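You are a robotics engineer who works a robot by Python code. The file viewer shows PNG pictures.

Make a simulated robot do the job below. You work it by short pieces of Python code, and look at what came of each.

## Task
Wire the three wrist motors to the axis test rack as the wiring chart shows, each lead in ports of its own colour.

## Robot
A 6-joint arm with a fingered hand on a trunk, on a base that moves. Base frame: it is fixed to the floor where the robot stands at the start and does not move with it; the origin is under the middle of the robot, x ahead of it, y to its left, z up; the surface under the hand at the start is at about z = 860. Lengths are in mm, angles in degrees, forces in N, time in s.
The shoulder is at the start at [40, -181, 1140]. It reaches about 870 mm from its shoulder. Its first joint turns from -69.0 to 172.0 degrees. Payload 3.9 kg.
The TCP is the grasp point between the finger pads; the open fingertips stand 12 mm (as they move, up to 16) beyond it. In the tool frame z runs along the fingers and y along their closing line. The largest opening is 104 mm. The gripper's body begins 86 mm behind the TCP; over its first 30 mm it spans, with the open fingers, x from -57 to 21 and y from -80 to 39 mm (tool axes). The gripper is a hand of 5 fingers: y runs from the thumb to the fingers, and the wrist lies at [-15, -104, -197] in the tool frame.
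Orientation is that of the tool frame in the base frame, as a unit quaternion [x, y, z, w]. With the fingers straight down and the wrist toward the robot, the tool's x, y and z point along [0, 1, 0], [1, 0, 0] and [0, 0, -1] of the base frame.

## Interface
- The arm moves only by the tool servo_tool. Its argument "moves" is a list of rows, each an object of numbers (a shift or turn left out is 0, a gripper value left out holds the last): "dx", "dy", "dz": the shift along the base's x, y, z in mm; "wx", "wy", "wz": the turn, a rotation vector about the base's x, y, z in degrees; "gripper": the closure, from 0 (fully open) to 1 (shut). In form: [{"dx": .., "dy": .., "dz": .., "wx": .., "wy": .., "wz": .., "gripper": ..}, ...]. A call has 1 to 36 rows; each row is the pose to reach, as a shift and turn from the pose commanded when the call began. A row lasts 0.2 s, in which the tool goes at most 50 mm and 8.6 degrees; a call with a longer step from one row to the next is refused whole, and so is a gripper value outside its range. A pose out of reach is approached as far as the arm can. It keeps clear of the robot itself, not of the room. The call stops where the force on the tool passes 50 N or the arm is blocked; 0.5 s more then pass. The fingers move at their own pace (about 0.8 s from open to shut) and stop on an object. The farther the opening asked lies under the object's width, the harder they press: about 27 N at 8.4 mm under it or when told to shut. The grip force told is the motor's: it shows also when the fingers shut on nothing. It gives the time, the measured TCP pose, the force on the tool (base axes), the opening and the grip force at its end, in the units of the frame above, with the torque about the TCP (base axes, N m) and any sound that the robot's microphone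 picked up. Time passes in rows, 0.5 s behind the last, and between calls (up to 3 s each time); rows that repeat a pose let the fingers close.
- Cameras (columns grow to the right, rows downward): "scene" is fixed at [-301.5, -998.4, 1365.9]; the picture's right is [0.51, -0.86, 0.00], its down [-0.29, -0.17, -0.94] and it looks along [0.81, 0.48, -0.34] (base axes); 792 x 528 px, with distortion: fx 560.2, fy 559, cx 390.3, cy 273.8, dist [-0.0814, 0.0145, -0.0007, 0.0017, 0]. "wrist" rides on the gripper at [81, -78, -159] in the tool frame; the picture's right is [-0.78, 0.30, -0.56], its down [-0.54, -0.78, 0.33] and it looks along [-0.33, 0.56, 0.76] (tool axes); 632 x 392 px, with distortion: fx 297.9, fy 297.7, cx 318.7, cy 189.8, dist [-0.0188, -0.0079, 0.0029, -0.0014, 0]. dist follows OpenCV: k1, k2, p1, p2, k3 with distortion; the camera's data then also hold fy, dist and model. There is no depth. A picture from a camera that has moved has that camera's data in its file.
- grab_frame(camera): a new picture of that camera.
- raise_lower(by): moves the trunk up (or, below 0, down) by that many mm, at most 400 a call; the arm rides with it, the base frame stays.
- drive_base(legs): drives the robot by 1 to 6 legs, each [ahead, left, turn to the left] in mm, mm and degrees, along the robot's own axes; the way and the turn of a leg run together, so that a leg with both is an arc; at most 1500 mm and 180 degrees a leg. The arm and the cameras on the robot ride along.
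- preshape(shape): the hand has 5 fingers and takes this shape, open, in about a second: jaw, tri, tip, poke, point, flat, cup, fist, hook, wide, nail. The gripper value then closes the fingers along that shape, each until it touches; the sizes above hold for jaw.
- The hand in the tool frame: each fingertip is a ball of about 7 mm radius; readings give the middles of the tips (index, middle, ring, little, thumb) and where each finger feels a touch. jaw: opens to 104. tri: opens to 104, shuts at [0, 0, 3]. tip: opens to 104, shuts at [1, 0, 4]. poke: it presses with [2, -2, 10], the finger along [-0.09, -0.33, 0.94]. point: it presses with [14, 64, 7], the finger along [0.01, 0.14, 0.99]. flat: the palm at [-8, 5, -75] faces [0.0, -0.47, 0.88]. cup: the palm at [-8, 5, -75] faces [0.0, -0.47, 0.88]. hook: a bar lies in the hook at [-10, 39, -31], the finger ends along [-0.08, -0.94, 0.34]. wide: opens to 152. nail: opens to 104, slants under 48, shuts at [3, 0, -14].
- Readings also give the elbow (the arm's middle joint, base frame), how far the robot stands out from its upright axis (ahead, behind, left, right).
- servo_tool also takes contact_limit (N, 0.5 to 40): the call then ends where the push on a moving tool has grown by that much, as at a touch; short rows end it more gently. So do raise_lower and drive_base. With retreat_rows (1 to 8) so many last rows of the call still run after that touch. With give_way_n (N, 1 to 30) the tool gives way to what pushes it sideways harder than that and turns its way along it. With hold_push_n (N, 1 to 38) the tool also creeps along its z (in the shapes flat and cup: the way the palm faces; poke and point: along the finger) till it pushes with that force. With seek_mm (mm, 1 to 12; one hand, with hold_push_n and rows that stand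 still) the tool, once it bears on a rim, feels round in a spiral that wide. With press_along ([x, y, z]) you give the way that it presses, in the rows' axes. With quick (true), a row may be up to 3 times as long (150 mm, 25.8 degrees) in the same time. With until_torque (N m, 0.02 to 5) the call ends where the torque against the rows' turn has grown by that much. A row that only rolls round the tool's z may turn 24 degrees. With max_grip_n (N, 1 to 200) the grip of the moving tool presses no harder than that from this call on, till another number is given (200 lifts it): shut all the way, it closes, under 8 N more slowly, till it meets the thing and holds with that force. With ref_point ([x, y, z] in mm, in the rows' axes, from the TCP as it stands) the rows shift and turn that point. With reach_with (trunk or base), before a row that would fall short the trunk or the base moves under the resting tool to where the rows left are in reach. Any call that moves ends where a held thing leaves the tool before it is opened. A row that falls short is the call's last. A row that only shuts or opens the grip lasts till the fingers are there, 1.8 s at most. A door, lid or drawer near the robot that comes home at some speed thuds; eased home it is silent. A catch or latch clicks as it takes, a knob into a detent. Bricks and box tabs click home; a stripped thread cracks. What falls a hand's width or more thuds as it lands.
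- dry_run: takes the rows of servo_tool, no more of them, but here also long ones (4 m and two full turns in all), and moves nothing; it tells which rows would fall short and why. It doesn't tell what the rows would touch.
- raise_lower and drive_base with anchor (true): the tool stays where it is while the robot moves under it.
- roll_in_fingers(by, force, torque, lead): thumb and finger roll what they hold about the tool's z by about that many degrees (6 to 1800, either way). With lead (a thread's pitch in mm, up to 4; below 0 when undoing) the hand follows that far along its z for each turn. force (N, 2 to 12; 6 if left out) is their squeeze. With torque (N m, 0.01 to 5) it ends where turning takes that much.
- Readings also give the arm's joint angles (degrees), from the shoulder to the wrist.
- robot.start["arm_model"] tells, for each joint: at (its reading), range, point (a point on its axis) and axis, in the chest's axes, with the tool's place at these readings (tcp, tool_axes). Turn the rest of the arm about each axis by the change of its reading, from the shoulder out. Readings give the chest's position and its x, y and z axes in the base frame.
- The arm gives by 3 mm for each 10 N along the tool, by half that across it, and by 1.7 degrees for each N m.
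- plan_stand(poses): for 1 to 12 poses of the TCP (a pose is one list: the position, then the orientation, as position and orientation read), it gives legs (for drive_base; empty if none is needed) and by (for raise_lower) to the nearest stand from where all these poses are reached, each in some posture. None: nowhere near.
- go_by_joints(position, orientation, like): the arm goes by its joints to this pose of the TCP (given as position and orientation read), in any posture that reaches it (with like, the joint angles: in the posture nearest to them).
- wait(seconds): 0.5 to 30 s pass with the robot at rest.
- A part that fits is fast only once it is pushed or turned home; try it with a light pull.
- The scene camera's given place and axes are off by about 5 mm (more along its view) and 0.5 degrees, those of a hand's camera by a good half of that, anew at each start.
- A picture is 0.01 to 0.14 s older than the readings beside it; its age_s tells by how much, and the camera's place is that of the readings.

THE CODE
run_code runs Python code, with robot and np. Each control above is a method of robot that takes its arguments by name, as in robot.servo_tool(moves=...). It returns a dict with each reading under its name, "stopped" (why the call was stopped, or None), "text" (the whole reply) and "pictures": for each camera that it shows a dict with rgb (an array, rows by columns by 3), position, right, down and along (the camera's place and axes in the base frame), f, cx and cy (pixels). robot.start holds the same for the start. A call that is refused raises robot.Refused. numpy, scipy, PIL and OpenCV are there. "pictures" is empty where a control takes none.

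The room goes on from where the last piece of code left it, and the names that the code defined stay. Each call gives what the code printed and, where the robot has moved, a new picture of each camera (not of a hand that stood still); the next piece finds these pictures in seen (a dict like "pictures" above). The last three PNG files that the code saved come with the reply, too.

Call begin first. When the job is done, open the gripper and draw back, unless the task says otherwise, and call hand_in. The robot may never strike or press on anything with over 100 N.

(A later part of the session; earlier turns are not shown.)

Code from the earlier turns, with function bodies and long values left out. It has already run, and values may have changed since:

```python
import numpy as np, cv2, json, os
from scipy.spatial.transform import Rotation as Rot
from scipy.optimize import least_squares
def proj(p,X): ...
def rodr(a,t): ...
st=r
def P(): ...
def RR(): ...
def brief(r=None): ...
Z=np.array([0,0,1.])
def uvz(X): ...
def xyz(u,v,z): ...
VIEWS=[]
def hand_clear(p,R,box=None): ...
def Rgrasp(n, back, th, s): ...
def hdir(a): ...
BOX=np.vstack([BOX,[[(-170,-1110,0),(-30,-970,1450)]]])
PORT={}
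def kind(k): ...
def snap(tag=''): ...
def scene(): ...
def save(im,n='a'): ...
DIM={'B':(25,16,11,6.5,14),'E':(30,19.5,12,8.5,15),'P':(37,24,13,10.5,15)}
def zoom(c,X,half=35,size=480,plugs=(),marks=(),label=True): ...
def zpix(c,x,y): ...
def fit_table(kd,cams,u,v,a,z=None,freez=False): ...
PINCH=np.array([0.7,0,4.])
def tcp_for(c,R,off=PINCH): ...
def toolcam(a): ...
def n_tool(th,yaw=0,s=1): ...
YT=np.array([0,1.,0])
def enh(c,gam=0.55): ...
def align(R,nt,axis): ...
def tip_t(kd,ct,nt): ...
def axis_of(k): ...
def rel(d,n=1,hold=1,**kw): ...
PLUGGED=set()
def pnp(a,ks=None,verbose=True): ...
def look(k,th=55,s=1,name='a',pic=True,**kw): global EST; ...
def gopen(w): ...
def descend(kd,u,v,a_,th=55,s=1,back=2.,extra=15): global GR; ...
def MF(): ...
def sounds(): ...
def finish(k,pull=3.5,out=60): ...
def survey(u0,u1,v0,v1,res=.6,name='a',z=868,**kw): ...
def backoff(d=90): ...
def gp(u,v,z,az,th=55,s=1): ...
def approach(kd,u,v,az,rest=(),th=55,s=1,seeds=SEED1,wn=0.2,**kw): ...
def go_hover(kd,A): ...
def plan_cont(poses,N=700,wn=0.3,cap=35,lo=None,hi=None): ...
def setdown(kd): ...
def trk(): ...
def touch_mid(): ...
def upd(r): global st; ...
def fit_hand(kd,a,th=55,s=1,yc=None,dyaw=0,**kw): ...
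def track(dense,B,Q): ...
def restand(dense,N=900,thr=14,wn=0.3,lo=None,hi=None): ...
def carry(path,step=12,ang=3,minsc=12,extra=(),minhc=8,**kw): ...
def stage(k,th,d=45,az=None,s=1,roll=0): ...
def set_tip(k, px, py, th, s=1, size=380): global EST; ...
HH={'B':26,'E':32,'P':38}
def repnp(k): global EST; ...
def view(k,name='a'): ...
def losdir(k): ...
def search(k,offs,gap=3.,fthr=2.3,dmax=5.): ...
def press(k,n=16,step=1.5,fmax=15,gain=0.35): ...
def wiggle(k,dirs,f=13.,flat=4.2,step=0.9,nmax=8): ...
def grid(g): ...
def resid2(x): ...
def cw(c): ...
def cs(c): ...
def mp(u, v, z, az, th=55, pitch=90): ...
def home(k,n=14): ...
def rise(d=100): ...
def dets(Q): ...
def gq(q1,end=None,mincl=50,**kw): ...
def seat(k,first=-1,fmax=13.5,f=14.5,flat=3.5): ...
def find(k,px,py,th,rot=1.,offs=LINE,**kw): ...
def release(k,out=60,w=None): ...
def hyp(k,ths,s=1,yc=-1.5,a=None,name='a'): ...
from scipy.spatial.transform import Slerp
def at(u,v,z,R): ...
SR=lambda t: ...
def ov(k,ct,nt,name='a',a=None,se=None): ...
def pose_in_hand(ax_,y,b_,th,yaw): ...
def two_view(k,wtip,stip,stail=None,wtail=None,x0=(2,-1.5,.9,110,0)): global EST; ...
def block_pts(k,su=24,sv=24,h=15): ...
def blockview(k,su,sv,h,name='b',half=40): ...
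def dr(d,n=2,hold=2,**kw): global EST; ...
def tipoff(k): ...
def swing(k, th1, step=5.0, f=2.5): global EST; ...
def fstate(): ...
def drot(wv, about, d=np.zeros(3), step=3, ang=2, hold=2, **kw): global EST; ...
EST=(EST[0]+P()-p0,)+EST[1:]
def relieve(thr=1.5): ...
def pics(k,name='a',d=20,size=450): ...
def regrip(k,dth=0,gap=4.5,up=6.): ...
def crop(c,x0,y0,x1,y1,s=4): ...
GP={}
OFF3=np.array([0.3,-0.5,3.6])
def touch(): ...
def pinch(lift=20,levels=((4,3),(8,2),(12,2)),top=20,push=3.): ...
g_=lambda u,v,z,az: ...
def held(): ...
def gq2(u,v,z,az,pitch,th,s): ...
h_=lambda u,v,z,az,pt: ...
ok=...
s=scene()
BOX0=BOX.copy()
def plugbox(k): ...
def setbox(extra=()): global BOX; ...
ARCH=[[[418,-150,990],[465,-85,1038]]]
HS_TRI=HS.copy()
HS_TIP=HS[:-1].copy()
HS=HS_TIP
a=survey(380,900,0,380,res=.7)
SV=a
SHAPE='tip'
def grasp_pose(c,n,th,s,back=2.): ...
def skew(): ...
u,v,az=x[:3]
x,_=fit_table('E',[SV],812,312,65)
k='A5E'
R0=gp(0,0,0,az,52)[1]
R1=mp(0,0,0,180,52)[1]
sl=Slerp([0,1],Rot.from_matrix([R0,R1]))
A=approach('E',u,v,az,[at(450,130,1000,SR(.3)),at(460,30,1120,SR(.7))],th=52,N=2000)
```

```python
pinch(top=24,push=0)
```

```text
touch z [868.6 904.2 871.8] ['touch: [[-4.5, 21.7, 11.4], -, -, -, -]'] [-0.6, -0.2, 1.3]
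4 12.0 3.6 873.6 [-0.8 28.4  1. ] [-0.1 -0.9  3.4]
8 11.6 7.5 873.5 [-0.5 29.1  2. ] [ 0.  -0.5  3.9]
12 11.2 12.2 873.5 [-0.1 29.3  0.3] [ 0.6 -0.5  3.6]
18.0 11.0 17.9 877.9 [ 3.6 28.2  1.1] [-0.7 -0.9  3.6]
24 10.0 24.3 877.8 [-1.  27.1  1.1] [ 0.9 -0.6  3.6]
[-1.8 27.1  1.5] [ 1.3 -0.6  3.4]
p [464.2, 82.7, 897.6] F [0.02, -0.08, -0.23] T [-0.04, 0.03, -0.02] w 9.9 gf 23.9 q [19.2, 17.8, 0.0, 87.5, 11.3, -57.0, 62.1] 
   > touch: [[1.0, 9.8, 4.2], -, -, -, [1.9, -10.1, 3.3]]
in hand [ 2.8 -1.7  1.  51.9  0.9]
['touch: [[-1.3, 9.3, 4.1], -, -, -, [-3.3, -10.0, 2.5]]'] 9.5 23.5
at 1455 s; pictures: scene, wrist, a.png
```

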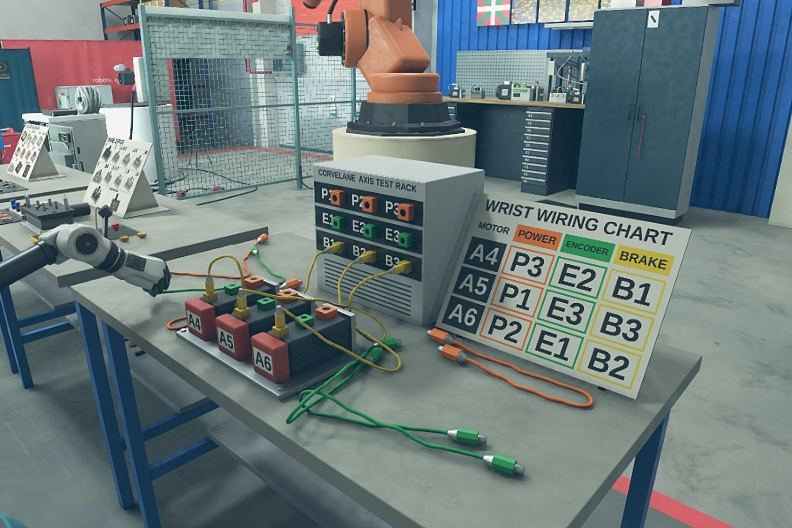

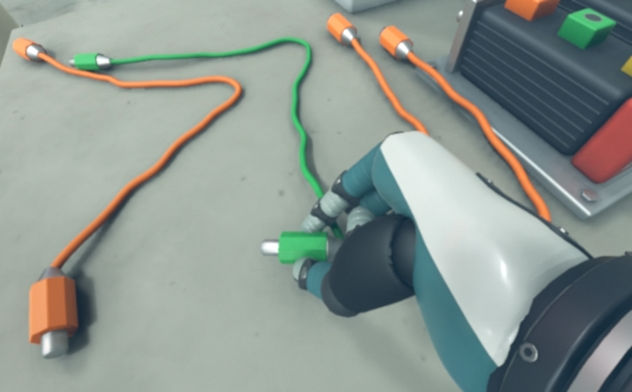

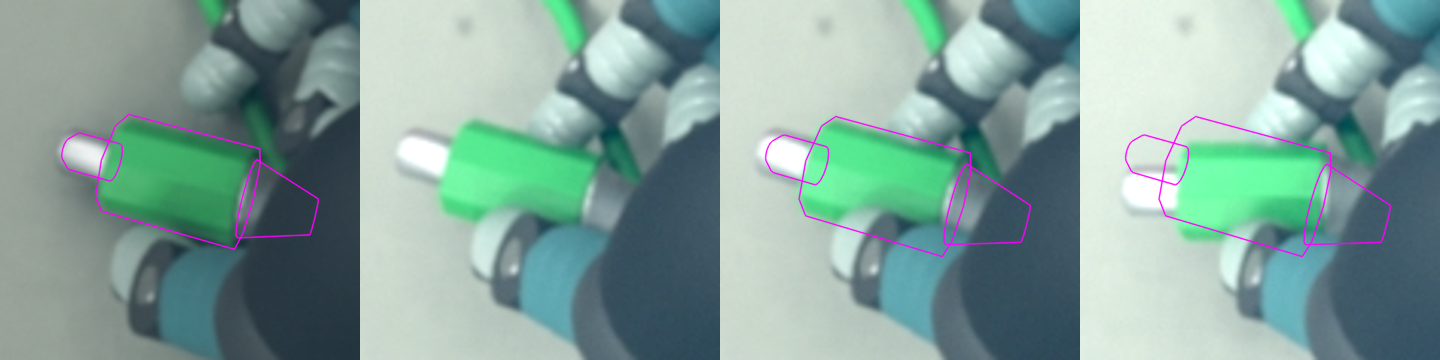

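```python
tl=[]
upd(robot.servo_tool(moves=[{'gripper':1}]*2,max_grip_n=14))
for i in range(3):
    tl.append(zoom(enh(toolcam(snap()),.8),PINCH,38,360,[('E',*pose_in_hand(2.8,-1,.9,52,0),YT)]));print(*skew(),st['grasp_force'],st['grip_width']);upd(robot.wait(seconds=1.5))
save(np.hstack(tl))
```

```text
[-0.8 28.   1. ] [ 0.6 -0.8  3.5] 14.1 10.4
[ 2.  27.4  2.4] [ 2.  -1.1  4.2] 13.8 11.5
[ 2.  27.4  2.4] [ 2.  -1.1  4.2] 14.1 11.5
at 1460 s; pictures: scene, wrist, a.png
```

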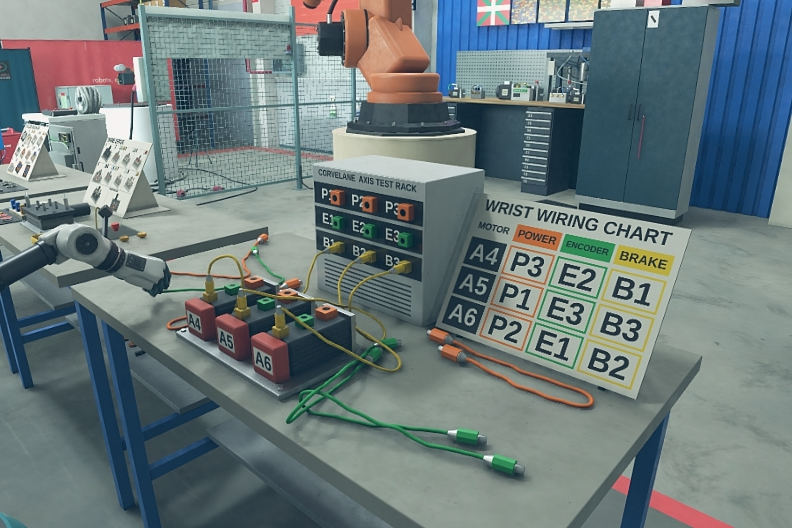

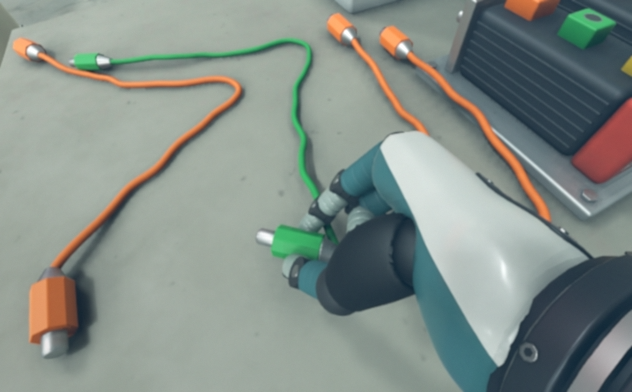

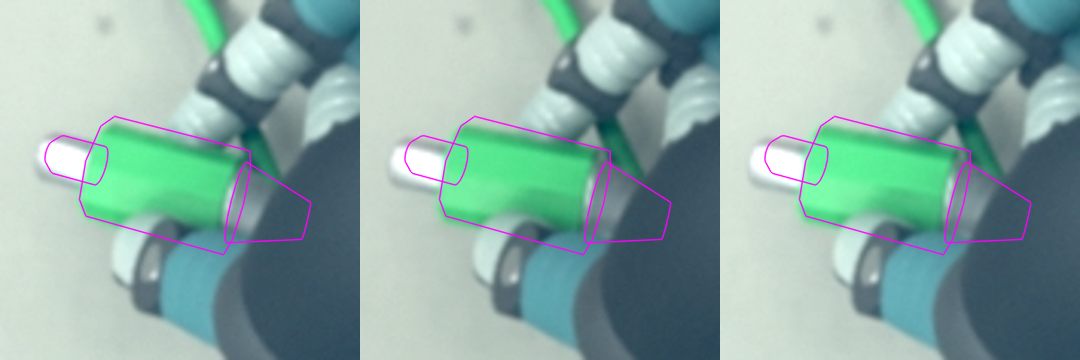

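```python
ok=carry([at(450,130,1000,SR(.3)),at(470,20,1120,SR(.75)),at(480,-150,1120,SR(1)),stage(k,52,35,180)],extra=[stage(k,56,-22,180)],minsc=18,thr=24,minhc=2);print(ok,MF(),*skew())
look(k,th=55,pic=False);hyp(k,(45,55,65),yc=None)
```

```text
restand [-180.2  203.     5.6  154.7] covers 11 / 11 score 37.1
anchor score 37.5 1 ((3,), (2,), (0, 1)) [ 32.   14.5   0.  106.4  35.9 -71.3 -42.6]
base [-183.3  208.1    4.2  152.5] drift [-1.8 -0.2 -0.4] q [32.8, 12.0, 0.0, 106.0, 34.4, -72.6, -43.8] w 11.7
p [423.3, -294.8, 1028.7] F [0.11, 0.09, -0.5] T [0.01, -0.01, 0.02] w 11.8 gf 13.7 q [38.6, 43.1, 0.0, 67.6, 83.4, -73.1, -118.5] 
   > touch: [[3.2, 9.3, 4.5], -, -, -, [3.1, -9.8, 4.4]]
True [ 0.1  0.1 -0.5] [-0.1 27.   2.8] [ 3.  -0.9  4. ]
pnp ['A4E', 'A4P', 'A5E', 'A5P'] shift uvz [0.1 2.8 1.2] [0.04, -0.04, -0.01] res 0.2
fit [ 4.1 -2.1  1.1 54.8 -2. ] tip-port uvz [-0.1 -0.4 36. ] axis err [ 1.8 -3.   0. ]
45 [ 3.4 -1.7  1.  45.   3.4]
55 [ 4.1 -2.1  1.1 54.8 -2. ]
65 [ 5.3 -2.9  0.9 65.  -6.4]
at 1483 s; pictures: scene, wrist, a.png
```

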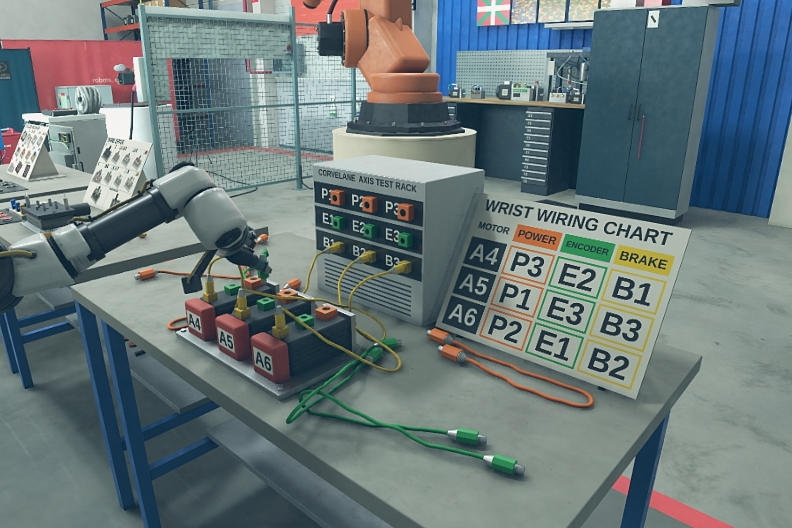

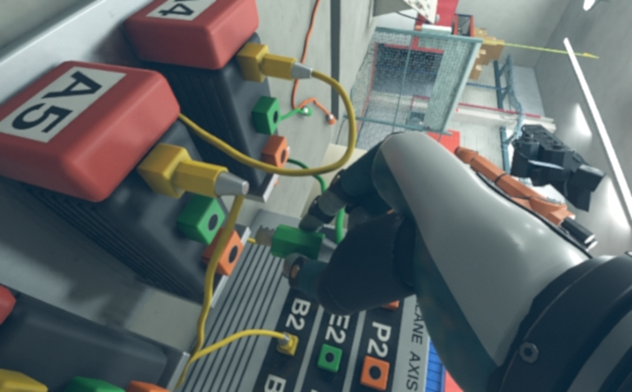

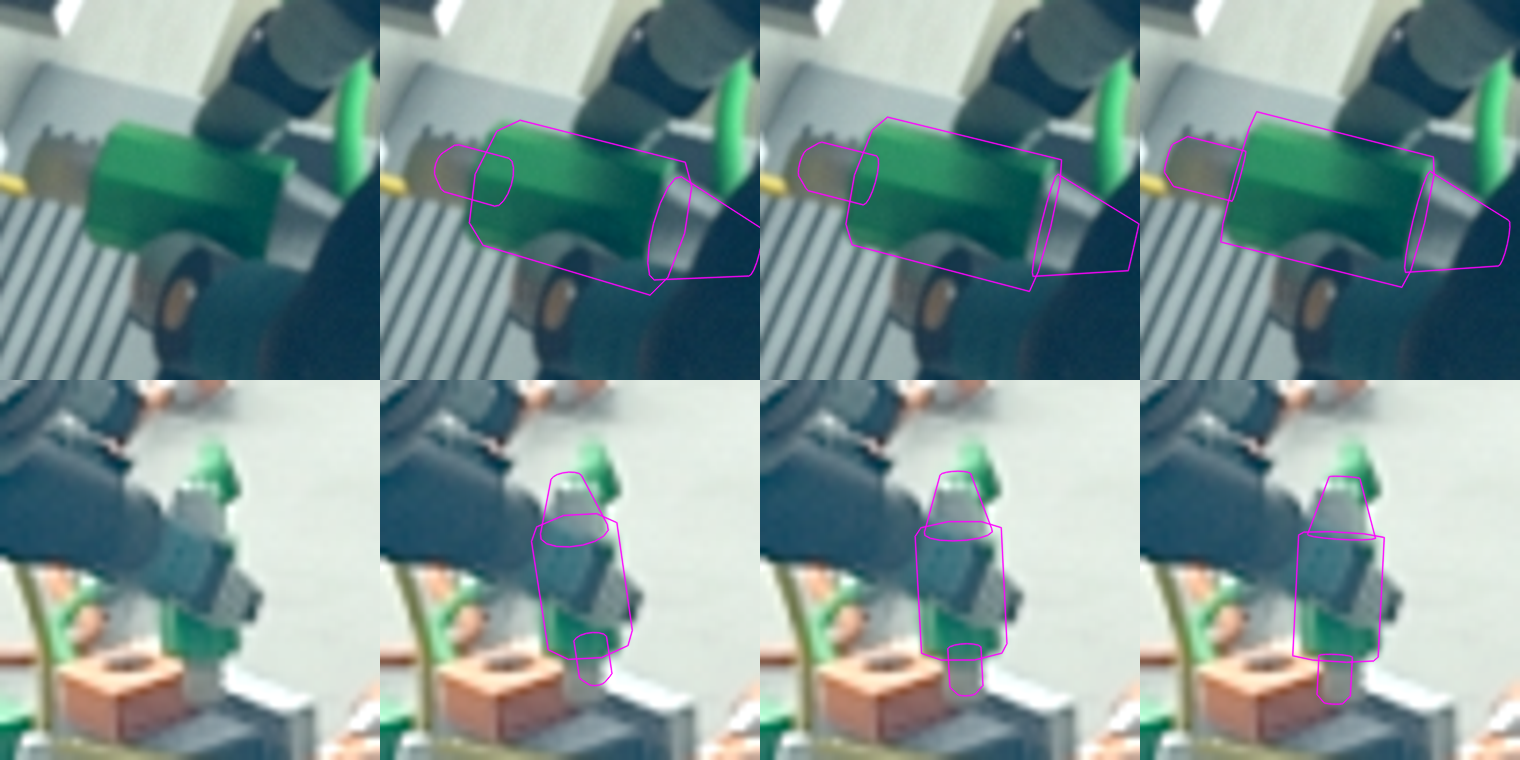

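```python
def two_view(k,wtip,stip=None,stail=None,x0=(3,-1.5,.9,55,0),sth=40,pic=True):
    global EST
    a=VIEWS[-1];p,R=EST[:2];kd=kind(k);h=HH[kd];c=toolcam(a);zoom(c,PINCH+n_tool(55,0,1)*5,h,380);se=scene();zoom(se,p+R@PINCH,h+16,380)
    L=DIM[kd][0]/2+DIM[kd][2];Lt=DIM[kd][0]/2+DIM[kd][4]
    def res(x):
        ct,nt=pose_in_hand(*x[:5]);off=x[5:7];r=[(proj(c,ct+L*nt)[0]-zpix(c,*wtip))/.5]
        if stip: r.append((proj(se,p+R@(ct+L*nt))[0]+off-zpix(se,*stip))/[.35,.8])
        if stail: r.append((proj(se,p+R@(ct-Lt*nt))[0]+off-zpix(se,*stail))/[.4,2])
        r.append([(x[0]-x0[0])/2.5,(x[1]-x0[1])/.8,(x[2]-x0[2])/1.,(x[3]-x0[3])/sth,(x[4]-x0[4])/6,off[0]/.35,off[1]/.5]);return np.concatenate(r)
    s=least_squares(res,list(x0)+[0,0]);print('fit',s.x.round(1),'res',s.fun.round(1));EST=EST[:2]+pose_in_hand(*s.x[:5])
    if pic: ov(k,*EST[2:])
def aim(k,gap,rot=1.,off=np.zeros(3)):
    p,R,ct,nt=EST;w=np.degrees(Rot.from_matrix(align(R,nt,axis_of(k))@R.T).as_rotvec())*rot
    tp=p+R@tip_t(kind(k),ct,nt);print('aim rot',uvz(w),'shift',uvz(PORT[k]+off-gap*axis_of(k)-tp))
    drot(w,tp,PORT[k]+off-gap*axis_of(k)-tp,step=6,contact_limit=5)
    if st['stopped']:brief()
BLK={'B':(22,22,15),'E':(26,26,15),'P':(32,32,15)}
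def bv(k,name='b'): snap();blockview(k,*BLK[kind(k)],name=name,half=HH[kind(k)]+14)
two_view(k,(27,168),(203,322),(196,105),x0=(4.5,-1.5,.9,56,-2),sth=6)
aim(k,6);bv(k);print(MF())
```

```text
fit [ 5.7 -1.8  0.9 59.4 -6.9 -0.1  0. ] res [ 0.1 -0.2  0.2  0.1 -0.1 -0.4  0.5 -0.4  0.   0.6 -0.8 -0.1  0. ]
aim rot [ 6.7 -7.5 -0. ] shift [  2.9   3.2 -28.8]
[ 0.5 -0.  -0.5]
at 1485 s; pictures: scene, wrist, a.png, b.png
```

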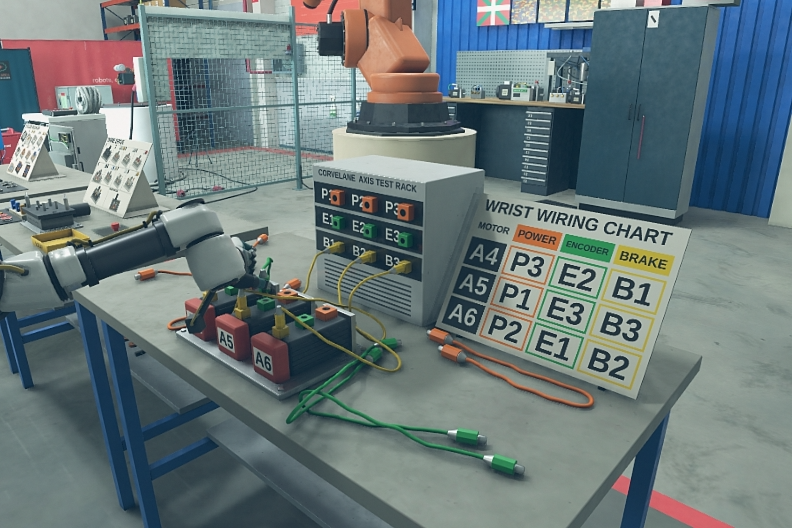

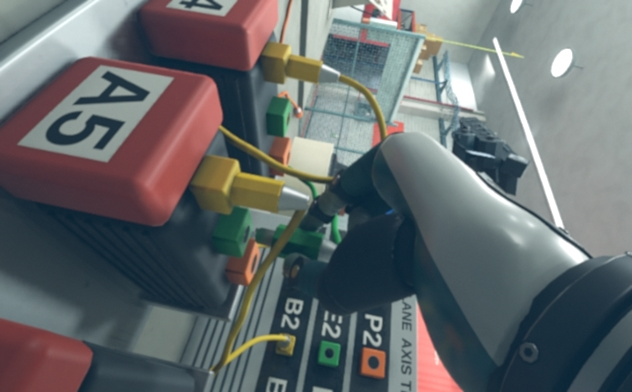

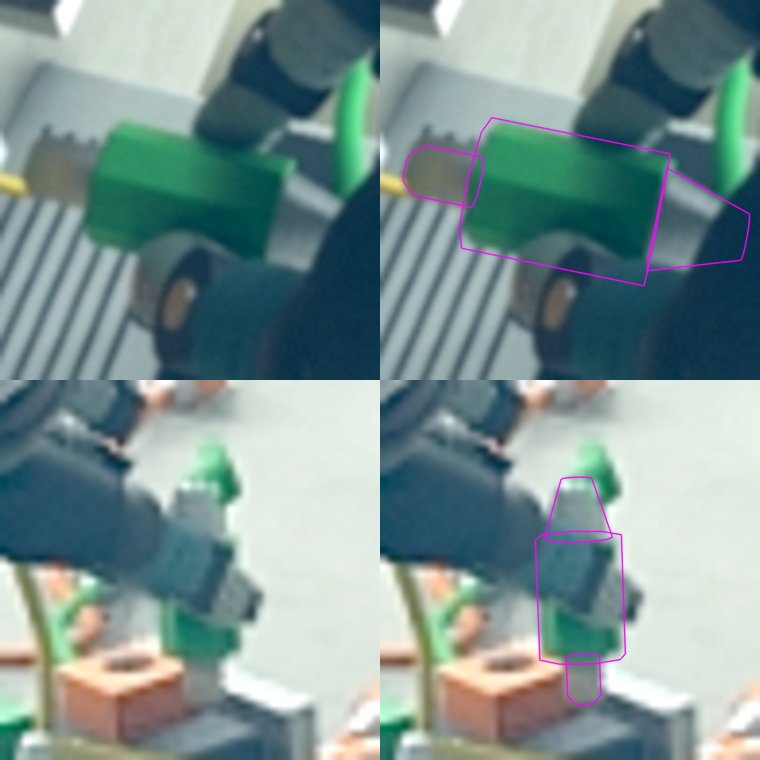

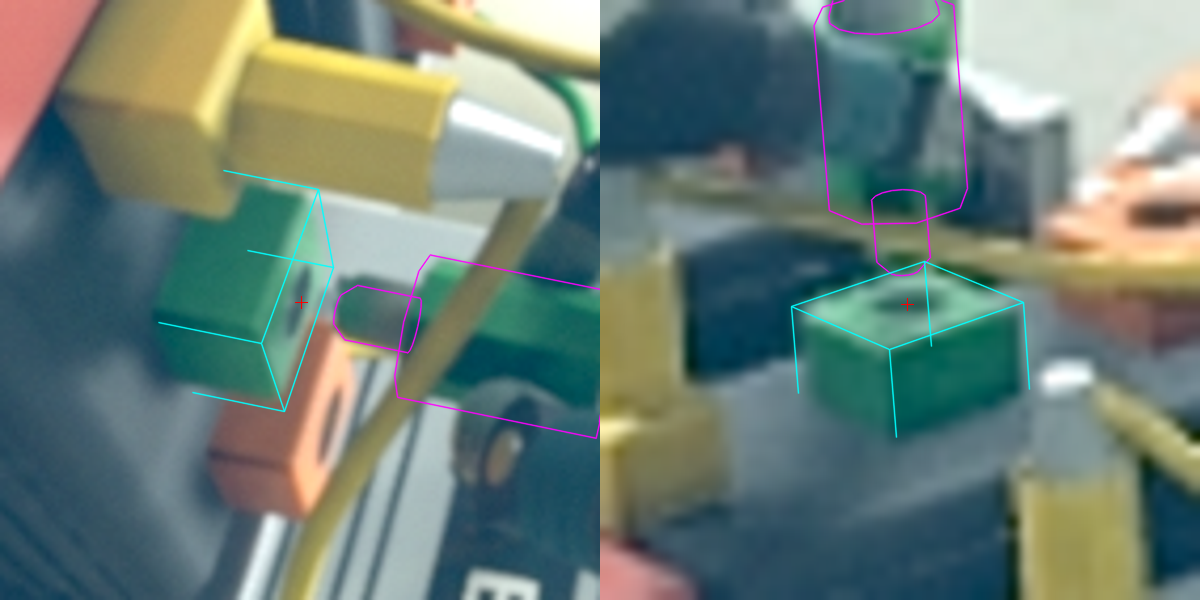

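```python
print(hand_clear(P()-14*Z,RR()),hand_clear(P()-19*Z,RR()))
dr(-3*Z,1,hold=0);p0=P()
ok=search(k,[(0,0),(0,1.5),(0,-1.5),(-1.8,0),(1.8,0)]);print(ok)
if ok:
    upd(robot.servo_tool(moves=[{'gripper':1}],max_grip_n=200));ok=press(k,14,fmax=13);print(*skew())
EST=(EST[0]+P()-p0,)+EST[1:];bv(k)
```

```text
(np.float64(10.81904127434803), 9) (np.float64(7.546752595504962), 9)
off (0, 0) [-0.4, 0.1, 0.6, 1.1] lat [-0.4  0.1  0. ]
True
0.5:1.3(-1.5,-0.4) 1.2:2.7(-0.8,0.7) 1.6:3.6(-1.1,0.7) 3.3:4.2(-0.7,0.7) 4.5:3.6(-0.8,1.5) 4.9:5.5(-0.7,0.9) 5.3:7.0(-0.6,0.5) 5.7:8.3(-1.3,1.0) 6.6:9.6(-0.7,1.4) 7.1:11.2(-0.0,0.1) 7.4:12.5(-0.6,0.8) 8.2:13.4(-0.3,-0.2)
[ 7.5 26.5  4.2] [-2.7  0.3  3.3]
at 1502 s; pictures: scene, wrist, b.png
```

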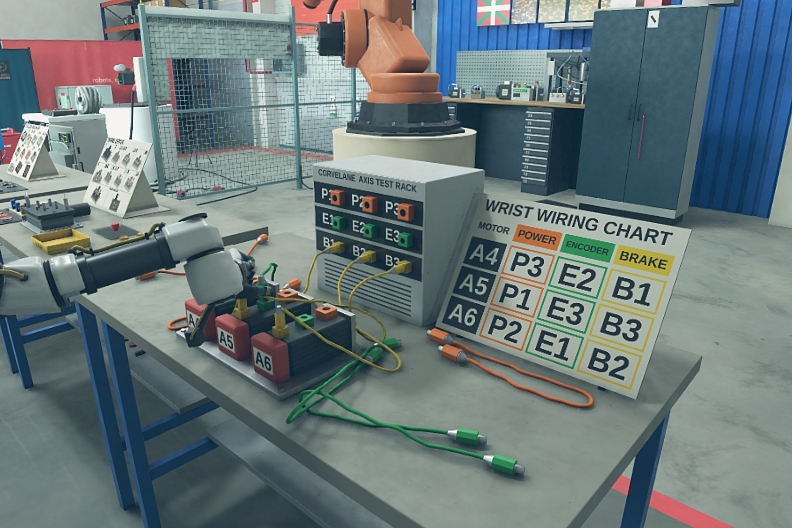

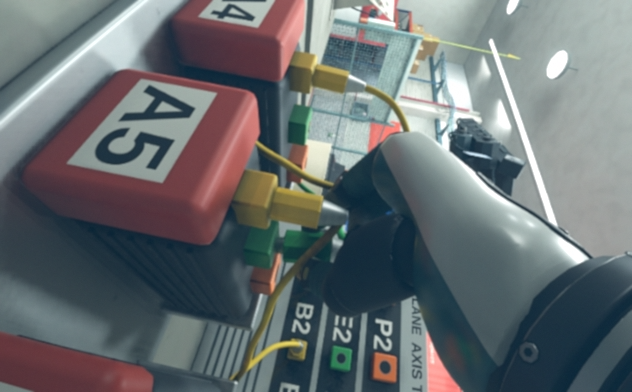

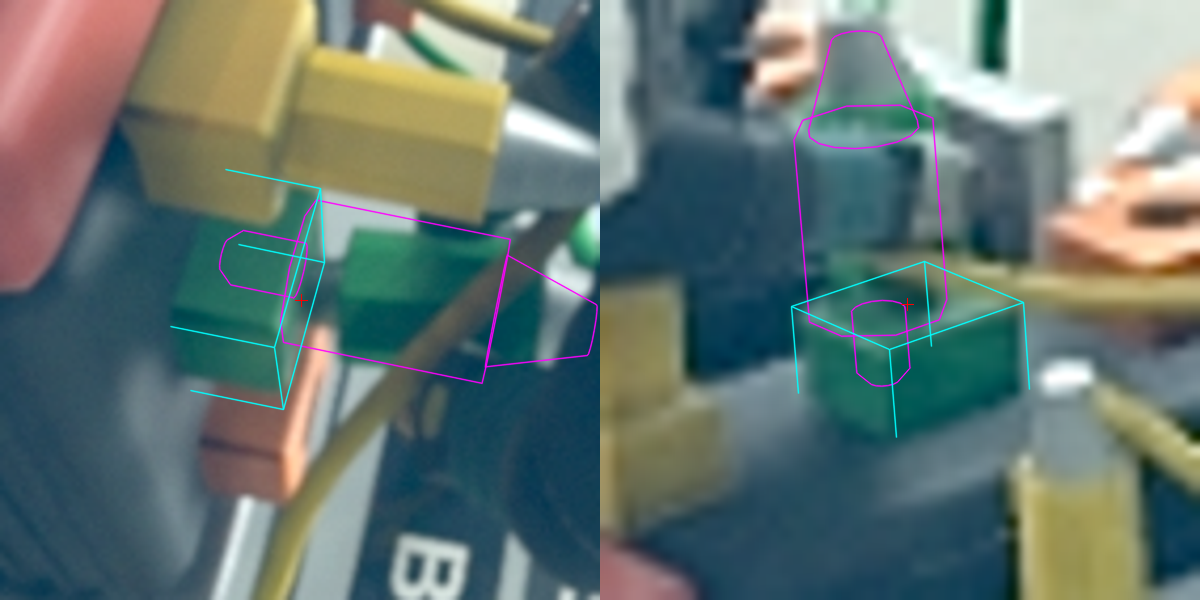

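```python
p0=P();ok=wiggle(k,[hdir(-35),hdir(60),hdir(240)],f=13.5,flat=3,nmax=5);print(ok,*skew());EST=(EST[0]+P()-p0,)+EST[1:]
if ok: rel(axis_of(k)*1.0,1,hold=1);finish(k)
else: bv(k)
```

```text
[ 0.8 -0.6  0. ] 0.4:14.3(-0.7,0.1) 0.4:13.4(-2.0,-0.8) 1.1:13.1(-3.8,0.2)
[0.5 0.9 0. ] 1.1:13.4(-0.1,-2.0) 1.2:13.7(-0.6,-1.8) 1.2:13.8(-2.1,-2.1) 0.4:14.0(-3.5,-0.9)
[-0.5 -0.9  0. ] 0.3:12.6(3.0,-0.3) 0.5:13.0(2.1,-0.8) 0.6:13.6(0.6,0.5) 0.5:11.3(-1.0,0.9) 0.7:12.9(-1.6,0.4)
False [ 7.2 26.9  3.5] [-2.5  0.1  3.6]
at 1510 s; pictures: scene, wrist, b.png
```

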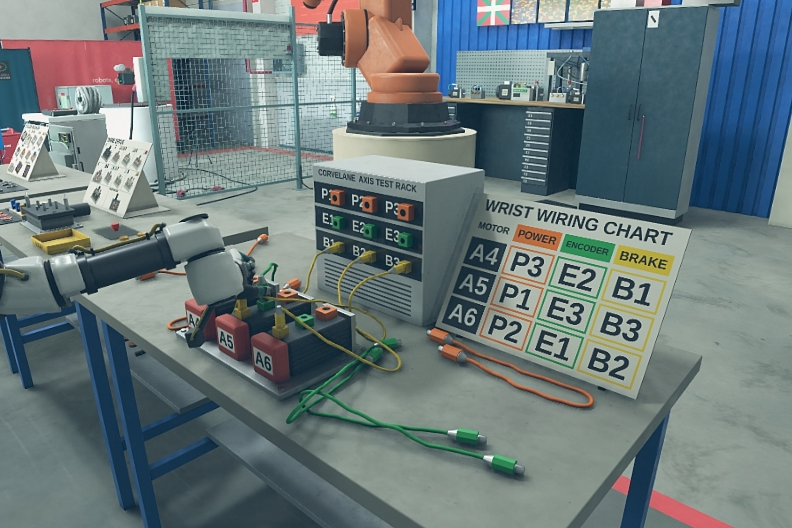

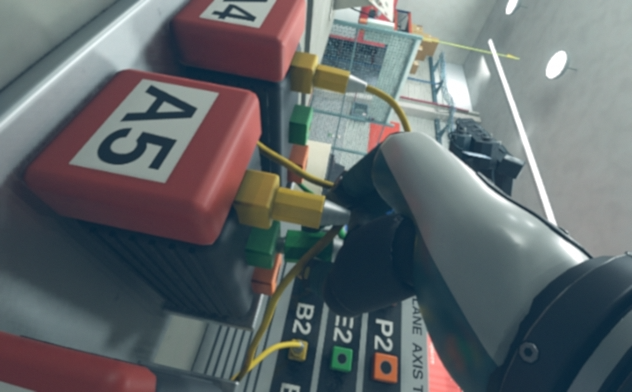

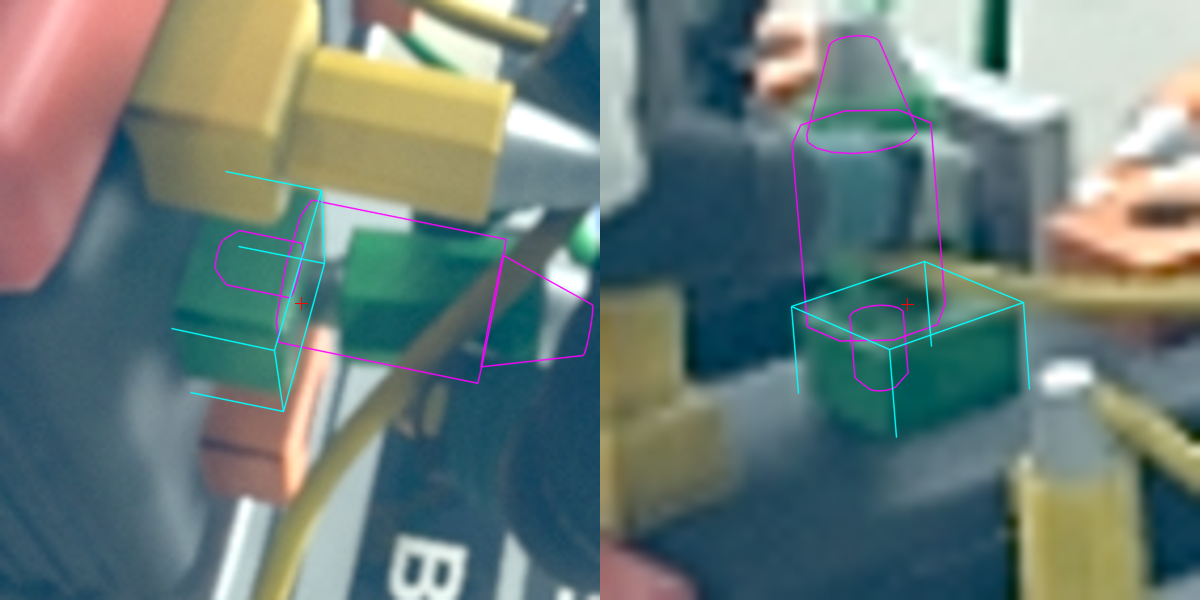

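```python
def pinch_off(k):
    t=np.array(st['fingertips']);mid=(t[0]+t[4])/2 if SHAPE=='tip' else (t[0]+t[1]+2*t[4])/4
    p,R=EST[:2];return p+R@mid-PORT[k]
upd(robot.servo_tool(moves=[{'gripper':1}],max_grip_n=16))
for i in range(4):
    F=np.array(st.get('mean force',st['force']))
    if F[2]<5:break
    p0=P();rel(min(4,(F[2]-3.5)*.5)*Z,2,hold=2);EST=(EST[0]+P()-p0,)+EST[1:]
print(MF(),*skew(),'pinch',uvz(pinch_off(k)))
a=snap();p,R,ob=pnp(a,ks=[j for j in PORT if j[0]!='A']);print(uvz(p-EST[0]));bv(k)
```

```text
[-0.9  0.5  4.3] [ 5.5 26.7  1.7] [-2.8  0.5  3.8] pinch [-1.5  4.  21.5]
[ 0.6 -3.6 -2.4]
at 1512 s; pictures: scene, wrist, b.png
```

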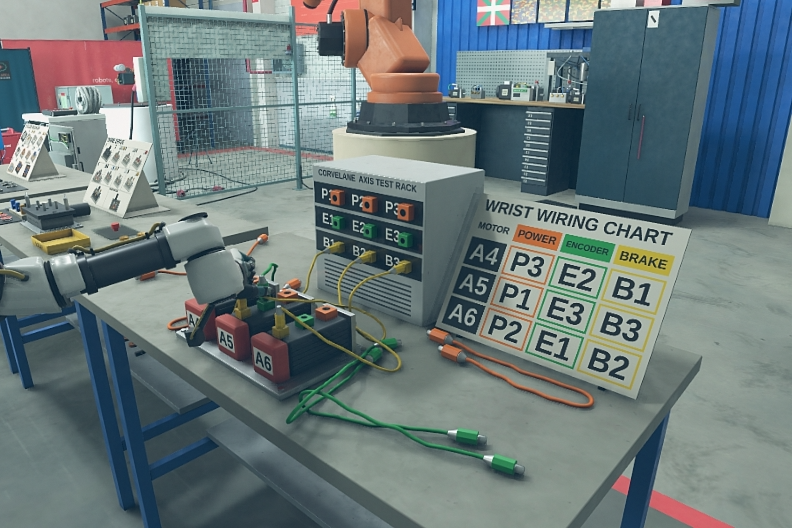

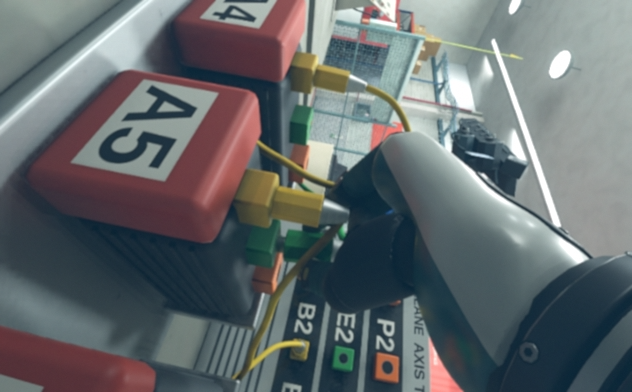

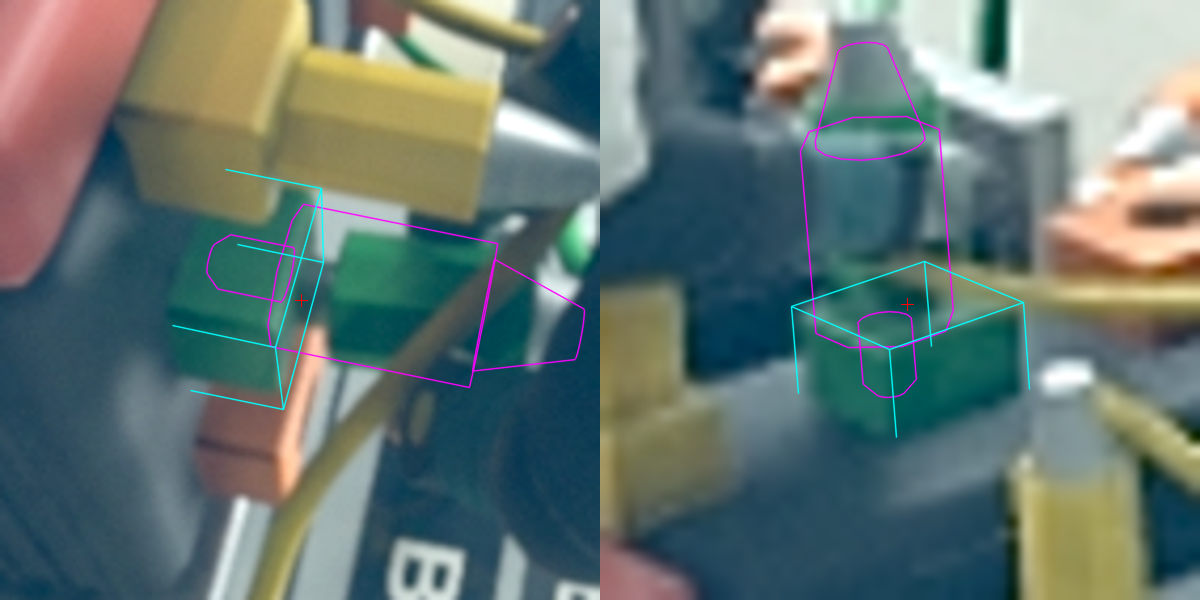

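```python
def regrip(k,th=None,gap=4.5,up=6.,keep=0.3):
    ax=axis_of(k);kd=kind(k);L,W=DIM[kd][:2]
    relieve(2.);cur=pinch_off(k);print('pinch rel port',uvz(cur))
    upd(robot.servo_tool(moves=[{'gripper':gopen(w)} for w in(W-4,W,W+4,W+8,W+10,W+10)]));print(MF(),sounds())
    p,R=EST[:2];zb=-R[:,2]+ax*(R[:,2]@ax);zb/=np.linalg.norm(zb);th0=np.degrees(np.arccos(R[:,2]@ax));R1=Rgrasp(ax,zb,th or th0,1)
    lat=cur-ax*(cur@ax);tgt=PORT[k]+keep*lat-ax*(gap+L+up);m=np.array([.3,0,3.8]);print('clear',hand_clear(tgt-R1@m+ax*10,R1))
    drot(np.degrees(Rot.from_matrix(R1@R.T).as_rotvec()),p+R@m,tgt-(p+R@m),step=4,contact_limit=4);print(MF(),st['stopped'])
    for f,n in((4,4),(8,2)):
        upd(robot.servo_tool(moves=[{'gripper':1}]*n,max_grip_n=f));print(f,st['grip_width'],st['grasp_force'],MF(),*skew())
    pics(k)
regrip(k,th=54)
```

```text
pinch rel port [-2.1  4.1 24.8]
[0.1 0.  0.2] []
clear (np.float64(14.170174855194574), 5)
[-0.6  0.2 -0.3] None
4 18.2 2.5 [-0.   0.3  0.5] [ 0.2 29.2  0.2] [-0.1  0.3  3.2]
8 15.4 5.3 [0.1 0.4 1.1] [ 0.2 27.   1.7] [0.4 1.  4. ]
at 1522 s; pictures: scene, wrist, a.png
```

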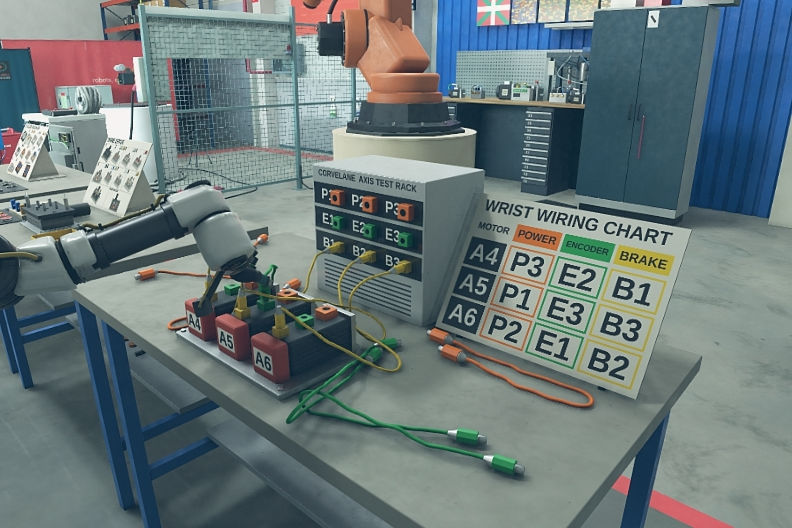

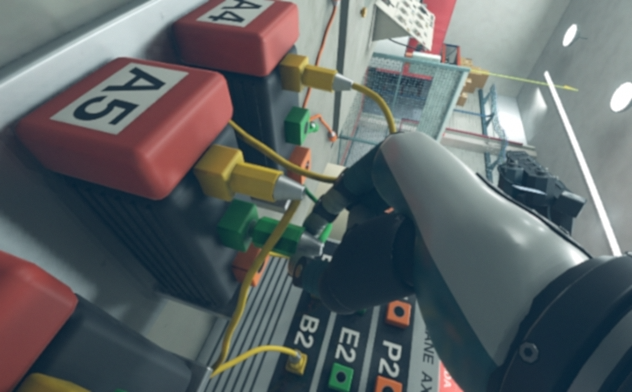

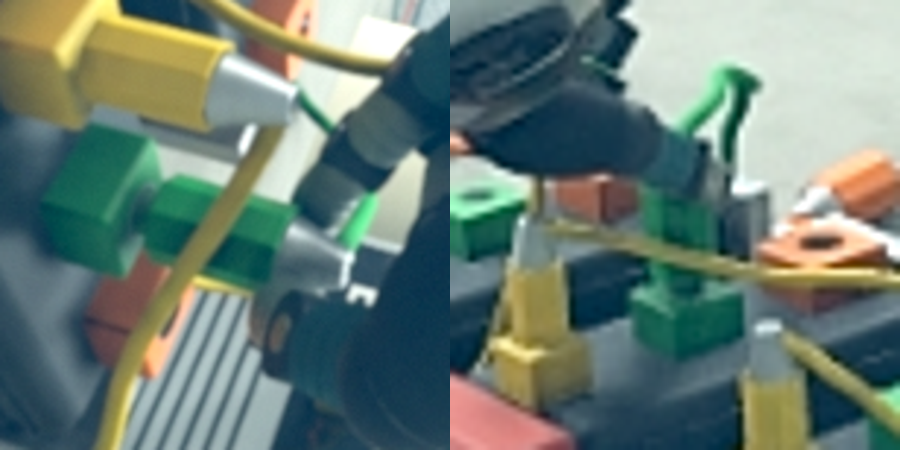

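```python
def home(k,fmax=18):
    upd(robot.servo_tool(moves=[{'gripper':1}]*2,max_grip_n=200));print(MF(),*skew())
    ok=press(k,16,step=1.5,fmax=fmax);print(*skew(),touch())
    if ok: release(k);setbox(ARCH)
    else: pics(k)
    return ok
home(k)
```

```text
[-0.1  0.5  3.4] [ 2.3 19.2  1. ] [2.2 1.  2.7]
1.2:5.7(-0.6,0.1) 1.6:7.2(-0.2,0.6) 1.8:8.5(-0.2,0.7) 3.0:9.9(-0.6,0.8) 3.5:11.9(-1.3,0.1) 4.6:13.4(-0.8,0.7) 6.4:10.2(-1.4,0.9) ['heard: snap']
[ 1.3 23.9 -0.2] [0.4 0.9 2.7] ['touch: [[1.7, 8.4, 6.2], -, -, -, [1.9, -6.1, 5.0]]']
[-0.3 -0.2  0.9] []
p [370.5, -289.1, 1034.6] F [-0.11, 0.24, 0.38] T [0.0, 0.02, -0.01] w 39.8 gf 0.1 q [25.3, 54.0, 0.0, 79.4, 98.6, -68.1, -120.1]
at 1537 s; pictures: scene, wrist, a.png
```

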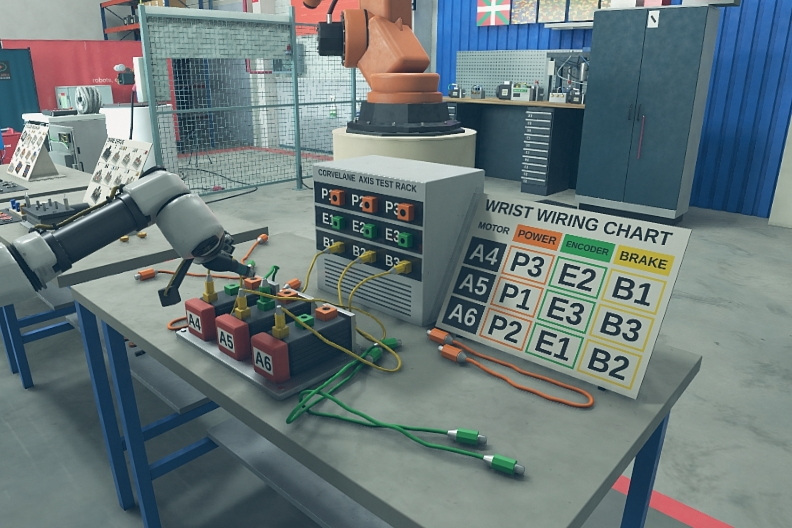

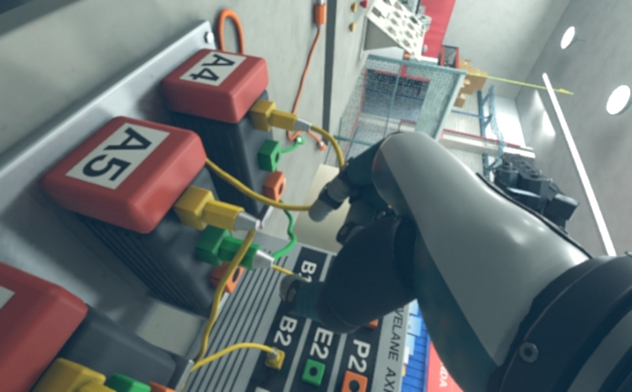

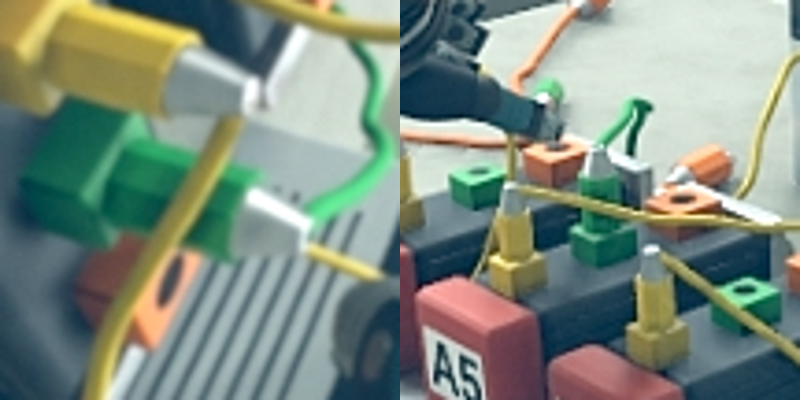

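```python
rise(110);a=survey(560,860,-60,300,res=.6);SV=a
for th in(70,78,86):
    HS=HS_TRI;print(th,[ (kk,np.round(hand_clear(*stage(kk,th,d)))) for kk in('E1','E3','P1','P3') for d in(-12,-16)])
HS=HS_TIP
```

```text
path score 38.6 endq [  36.1   57.6    0.    81.8   98.3  -76.  -109.9] hand clear [32.  4.]
survey [-221.1  234.2   39.3  153.1   26.1   60.1    0.    85.4   57.9  -68.2  -55.1] [ 564.7   91.6 1087.5] 1.0
repose clear 99 ['J', 'H', 'D', 'J']
  q err 0.2
  q err 0.2
p [571.9, -20.1, 1087.8] F [-0.18, 0.05, -0.21] T [0.02, -0.01, 0.02] w 39.8 gf 0.2 q [23.7, 62.3, 0.0, 87.8, 58.7, -67.2, -52.6] 
base [-222.9  234.9   39.5  152.9]
70 [('E1', array([13.,  4.])), ('E1', array([9., 4.])), ('E3', array([16.,  0.])), ('E3', array([12.,  0.])), ('P1', array([17.,  4.])), ('P1', array([13.,  4.])), ('P3', array([20.,  0.])), ('P3', array([16.,  0.]))]
78 [('E1', array([10.,  4.])), ('E1', array([6., 4.])), ('E3', array([13.,  0.])), ('E3', array([9., 0.])), ('P1', array([14.,  4.])), ('P1', array([10.,  4.])), ('P3', array([17.,  0.])), ('P3', array([13.,  0.]))]
86 [('E1', array([1., 6.])), ('E1', array([-3.,  6.])), ('E3', array([6., 2.])), ('E3', array([2., 2.])), ('P1', array([11.,  4.])), ('P1', array([7., 4.])), ('P3', array([14.,  0.])), ('P3', array([10.,  0.]))]
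at 1549 s; pictures: scene, wrist, a.png
```

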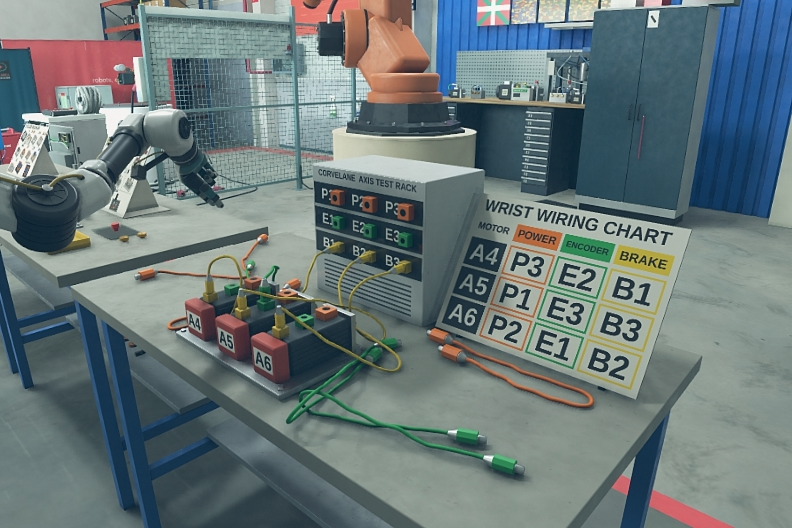

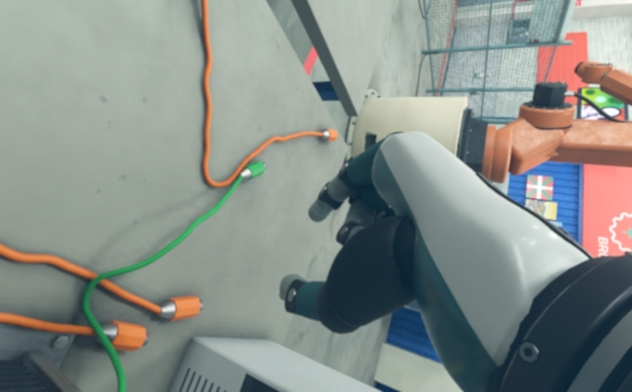

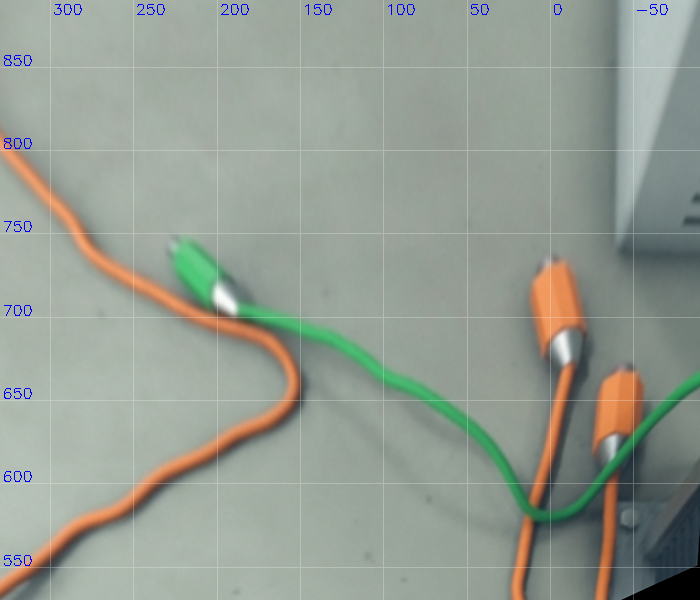

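```python
def shape(s):
    global SHAPE,HS
    SHAPE=s;HS=HS_TRI if s=='tri' else HS_TIP
    upd(robot.preshape(shape=s));upd(robot.servo_tool(moves=[{'gripper':gopen(46)}]*2,max_grip_n=200))
shape('tri');k='E3'
x,_=fit_table('E',[SV],724,210,42);print(x);u,v,az=x[:3];th=76
A=approach('E',u,v,az,[gp(690,170,980,35,th),gp(620,20,1130,15,th)],th=th,N=2500,wn=.1);print(A[0],A[2])
go_hover('E',A);descend('E',u,v,az,th=th,back=1,extra=8)
```

```text
[719.1 205.2  40.5 871.2]
hand clear [17. 23.]
stand [ 20.  641.    0.8  88. ] score 30.5 q0 [ 64.3  17.8   0.   50.   -3.8 -75.8  41.7] q1 [ 76.1  33.5   0.   42.8  -8.5 -84.1  49.1]
[ 20.  641.    0.8  88. ] 30.474373640363467
repose clear 117 ['J', 'T', 'H', 'D', 'J']
  q err 0.5
  q err 0.7
p [745.6, 60.6, 1025.7] F [-0.14, 0.18, 0.27] T [-0.01, -0.03, 0.0] w 45.9 gf 0.2 q [64.1, 16.9, 0.0, 51.7, -4.8, -77.5, 42.2] 
base [ 16.4 633.2   1.   88.3]
path score 38.0 endq [ 54.3  15.    0.   48.2  -6.1 -64.9  47.2] hand clear [58. 23.]
plug [720.7 205.9  44.3 871.2]
plug [720.9 206.5  44.  871.2]
at 1569 s; pictures: scene, wrist, a.png
```

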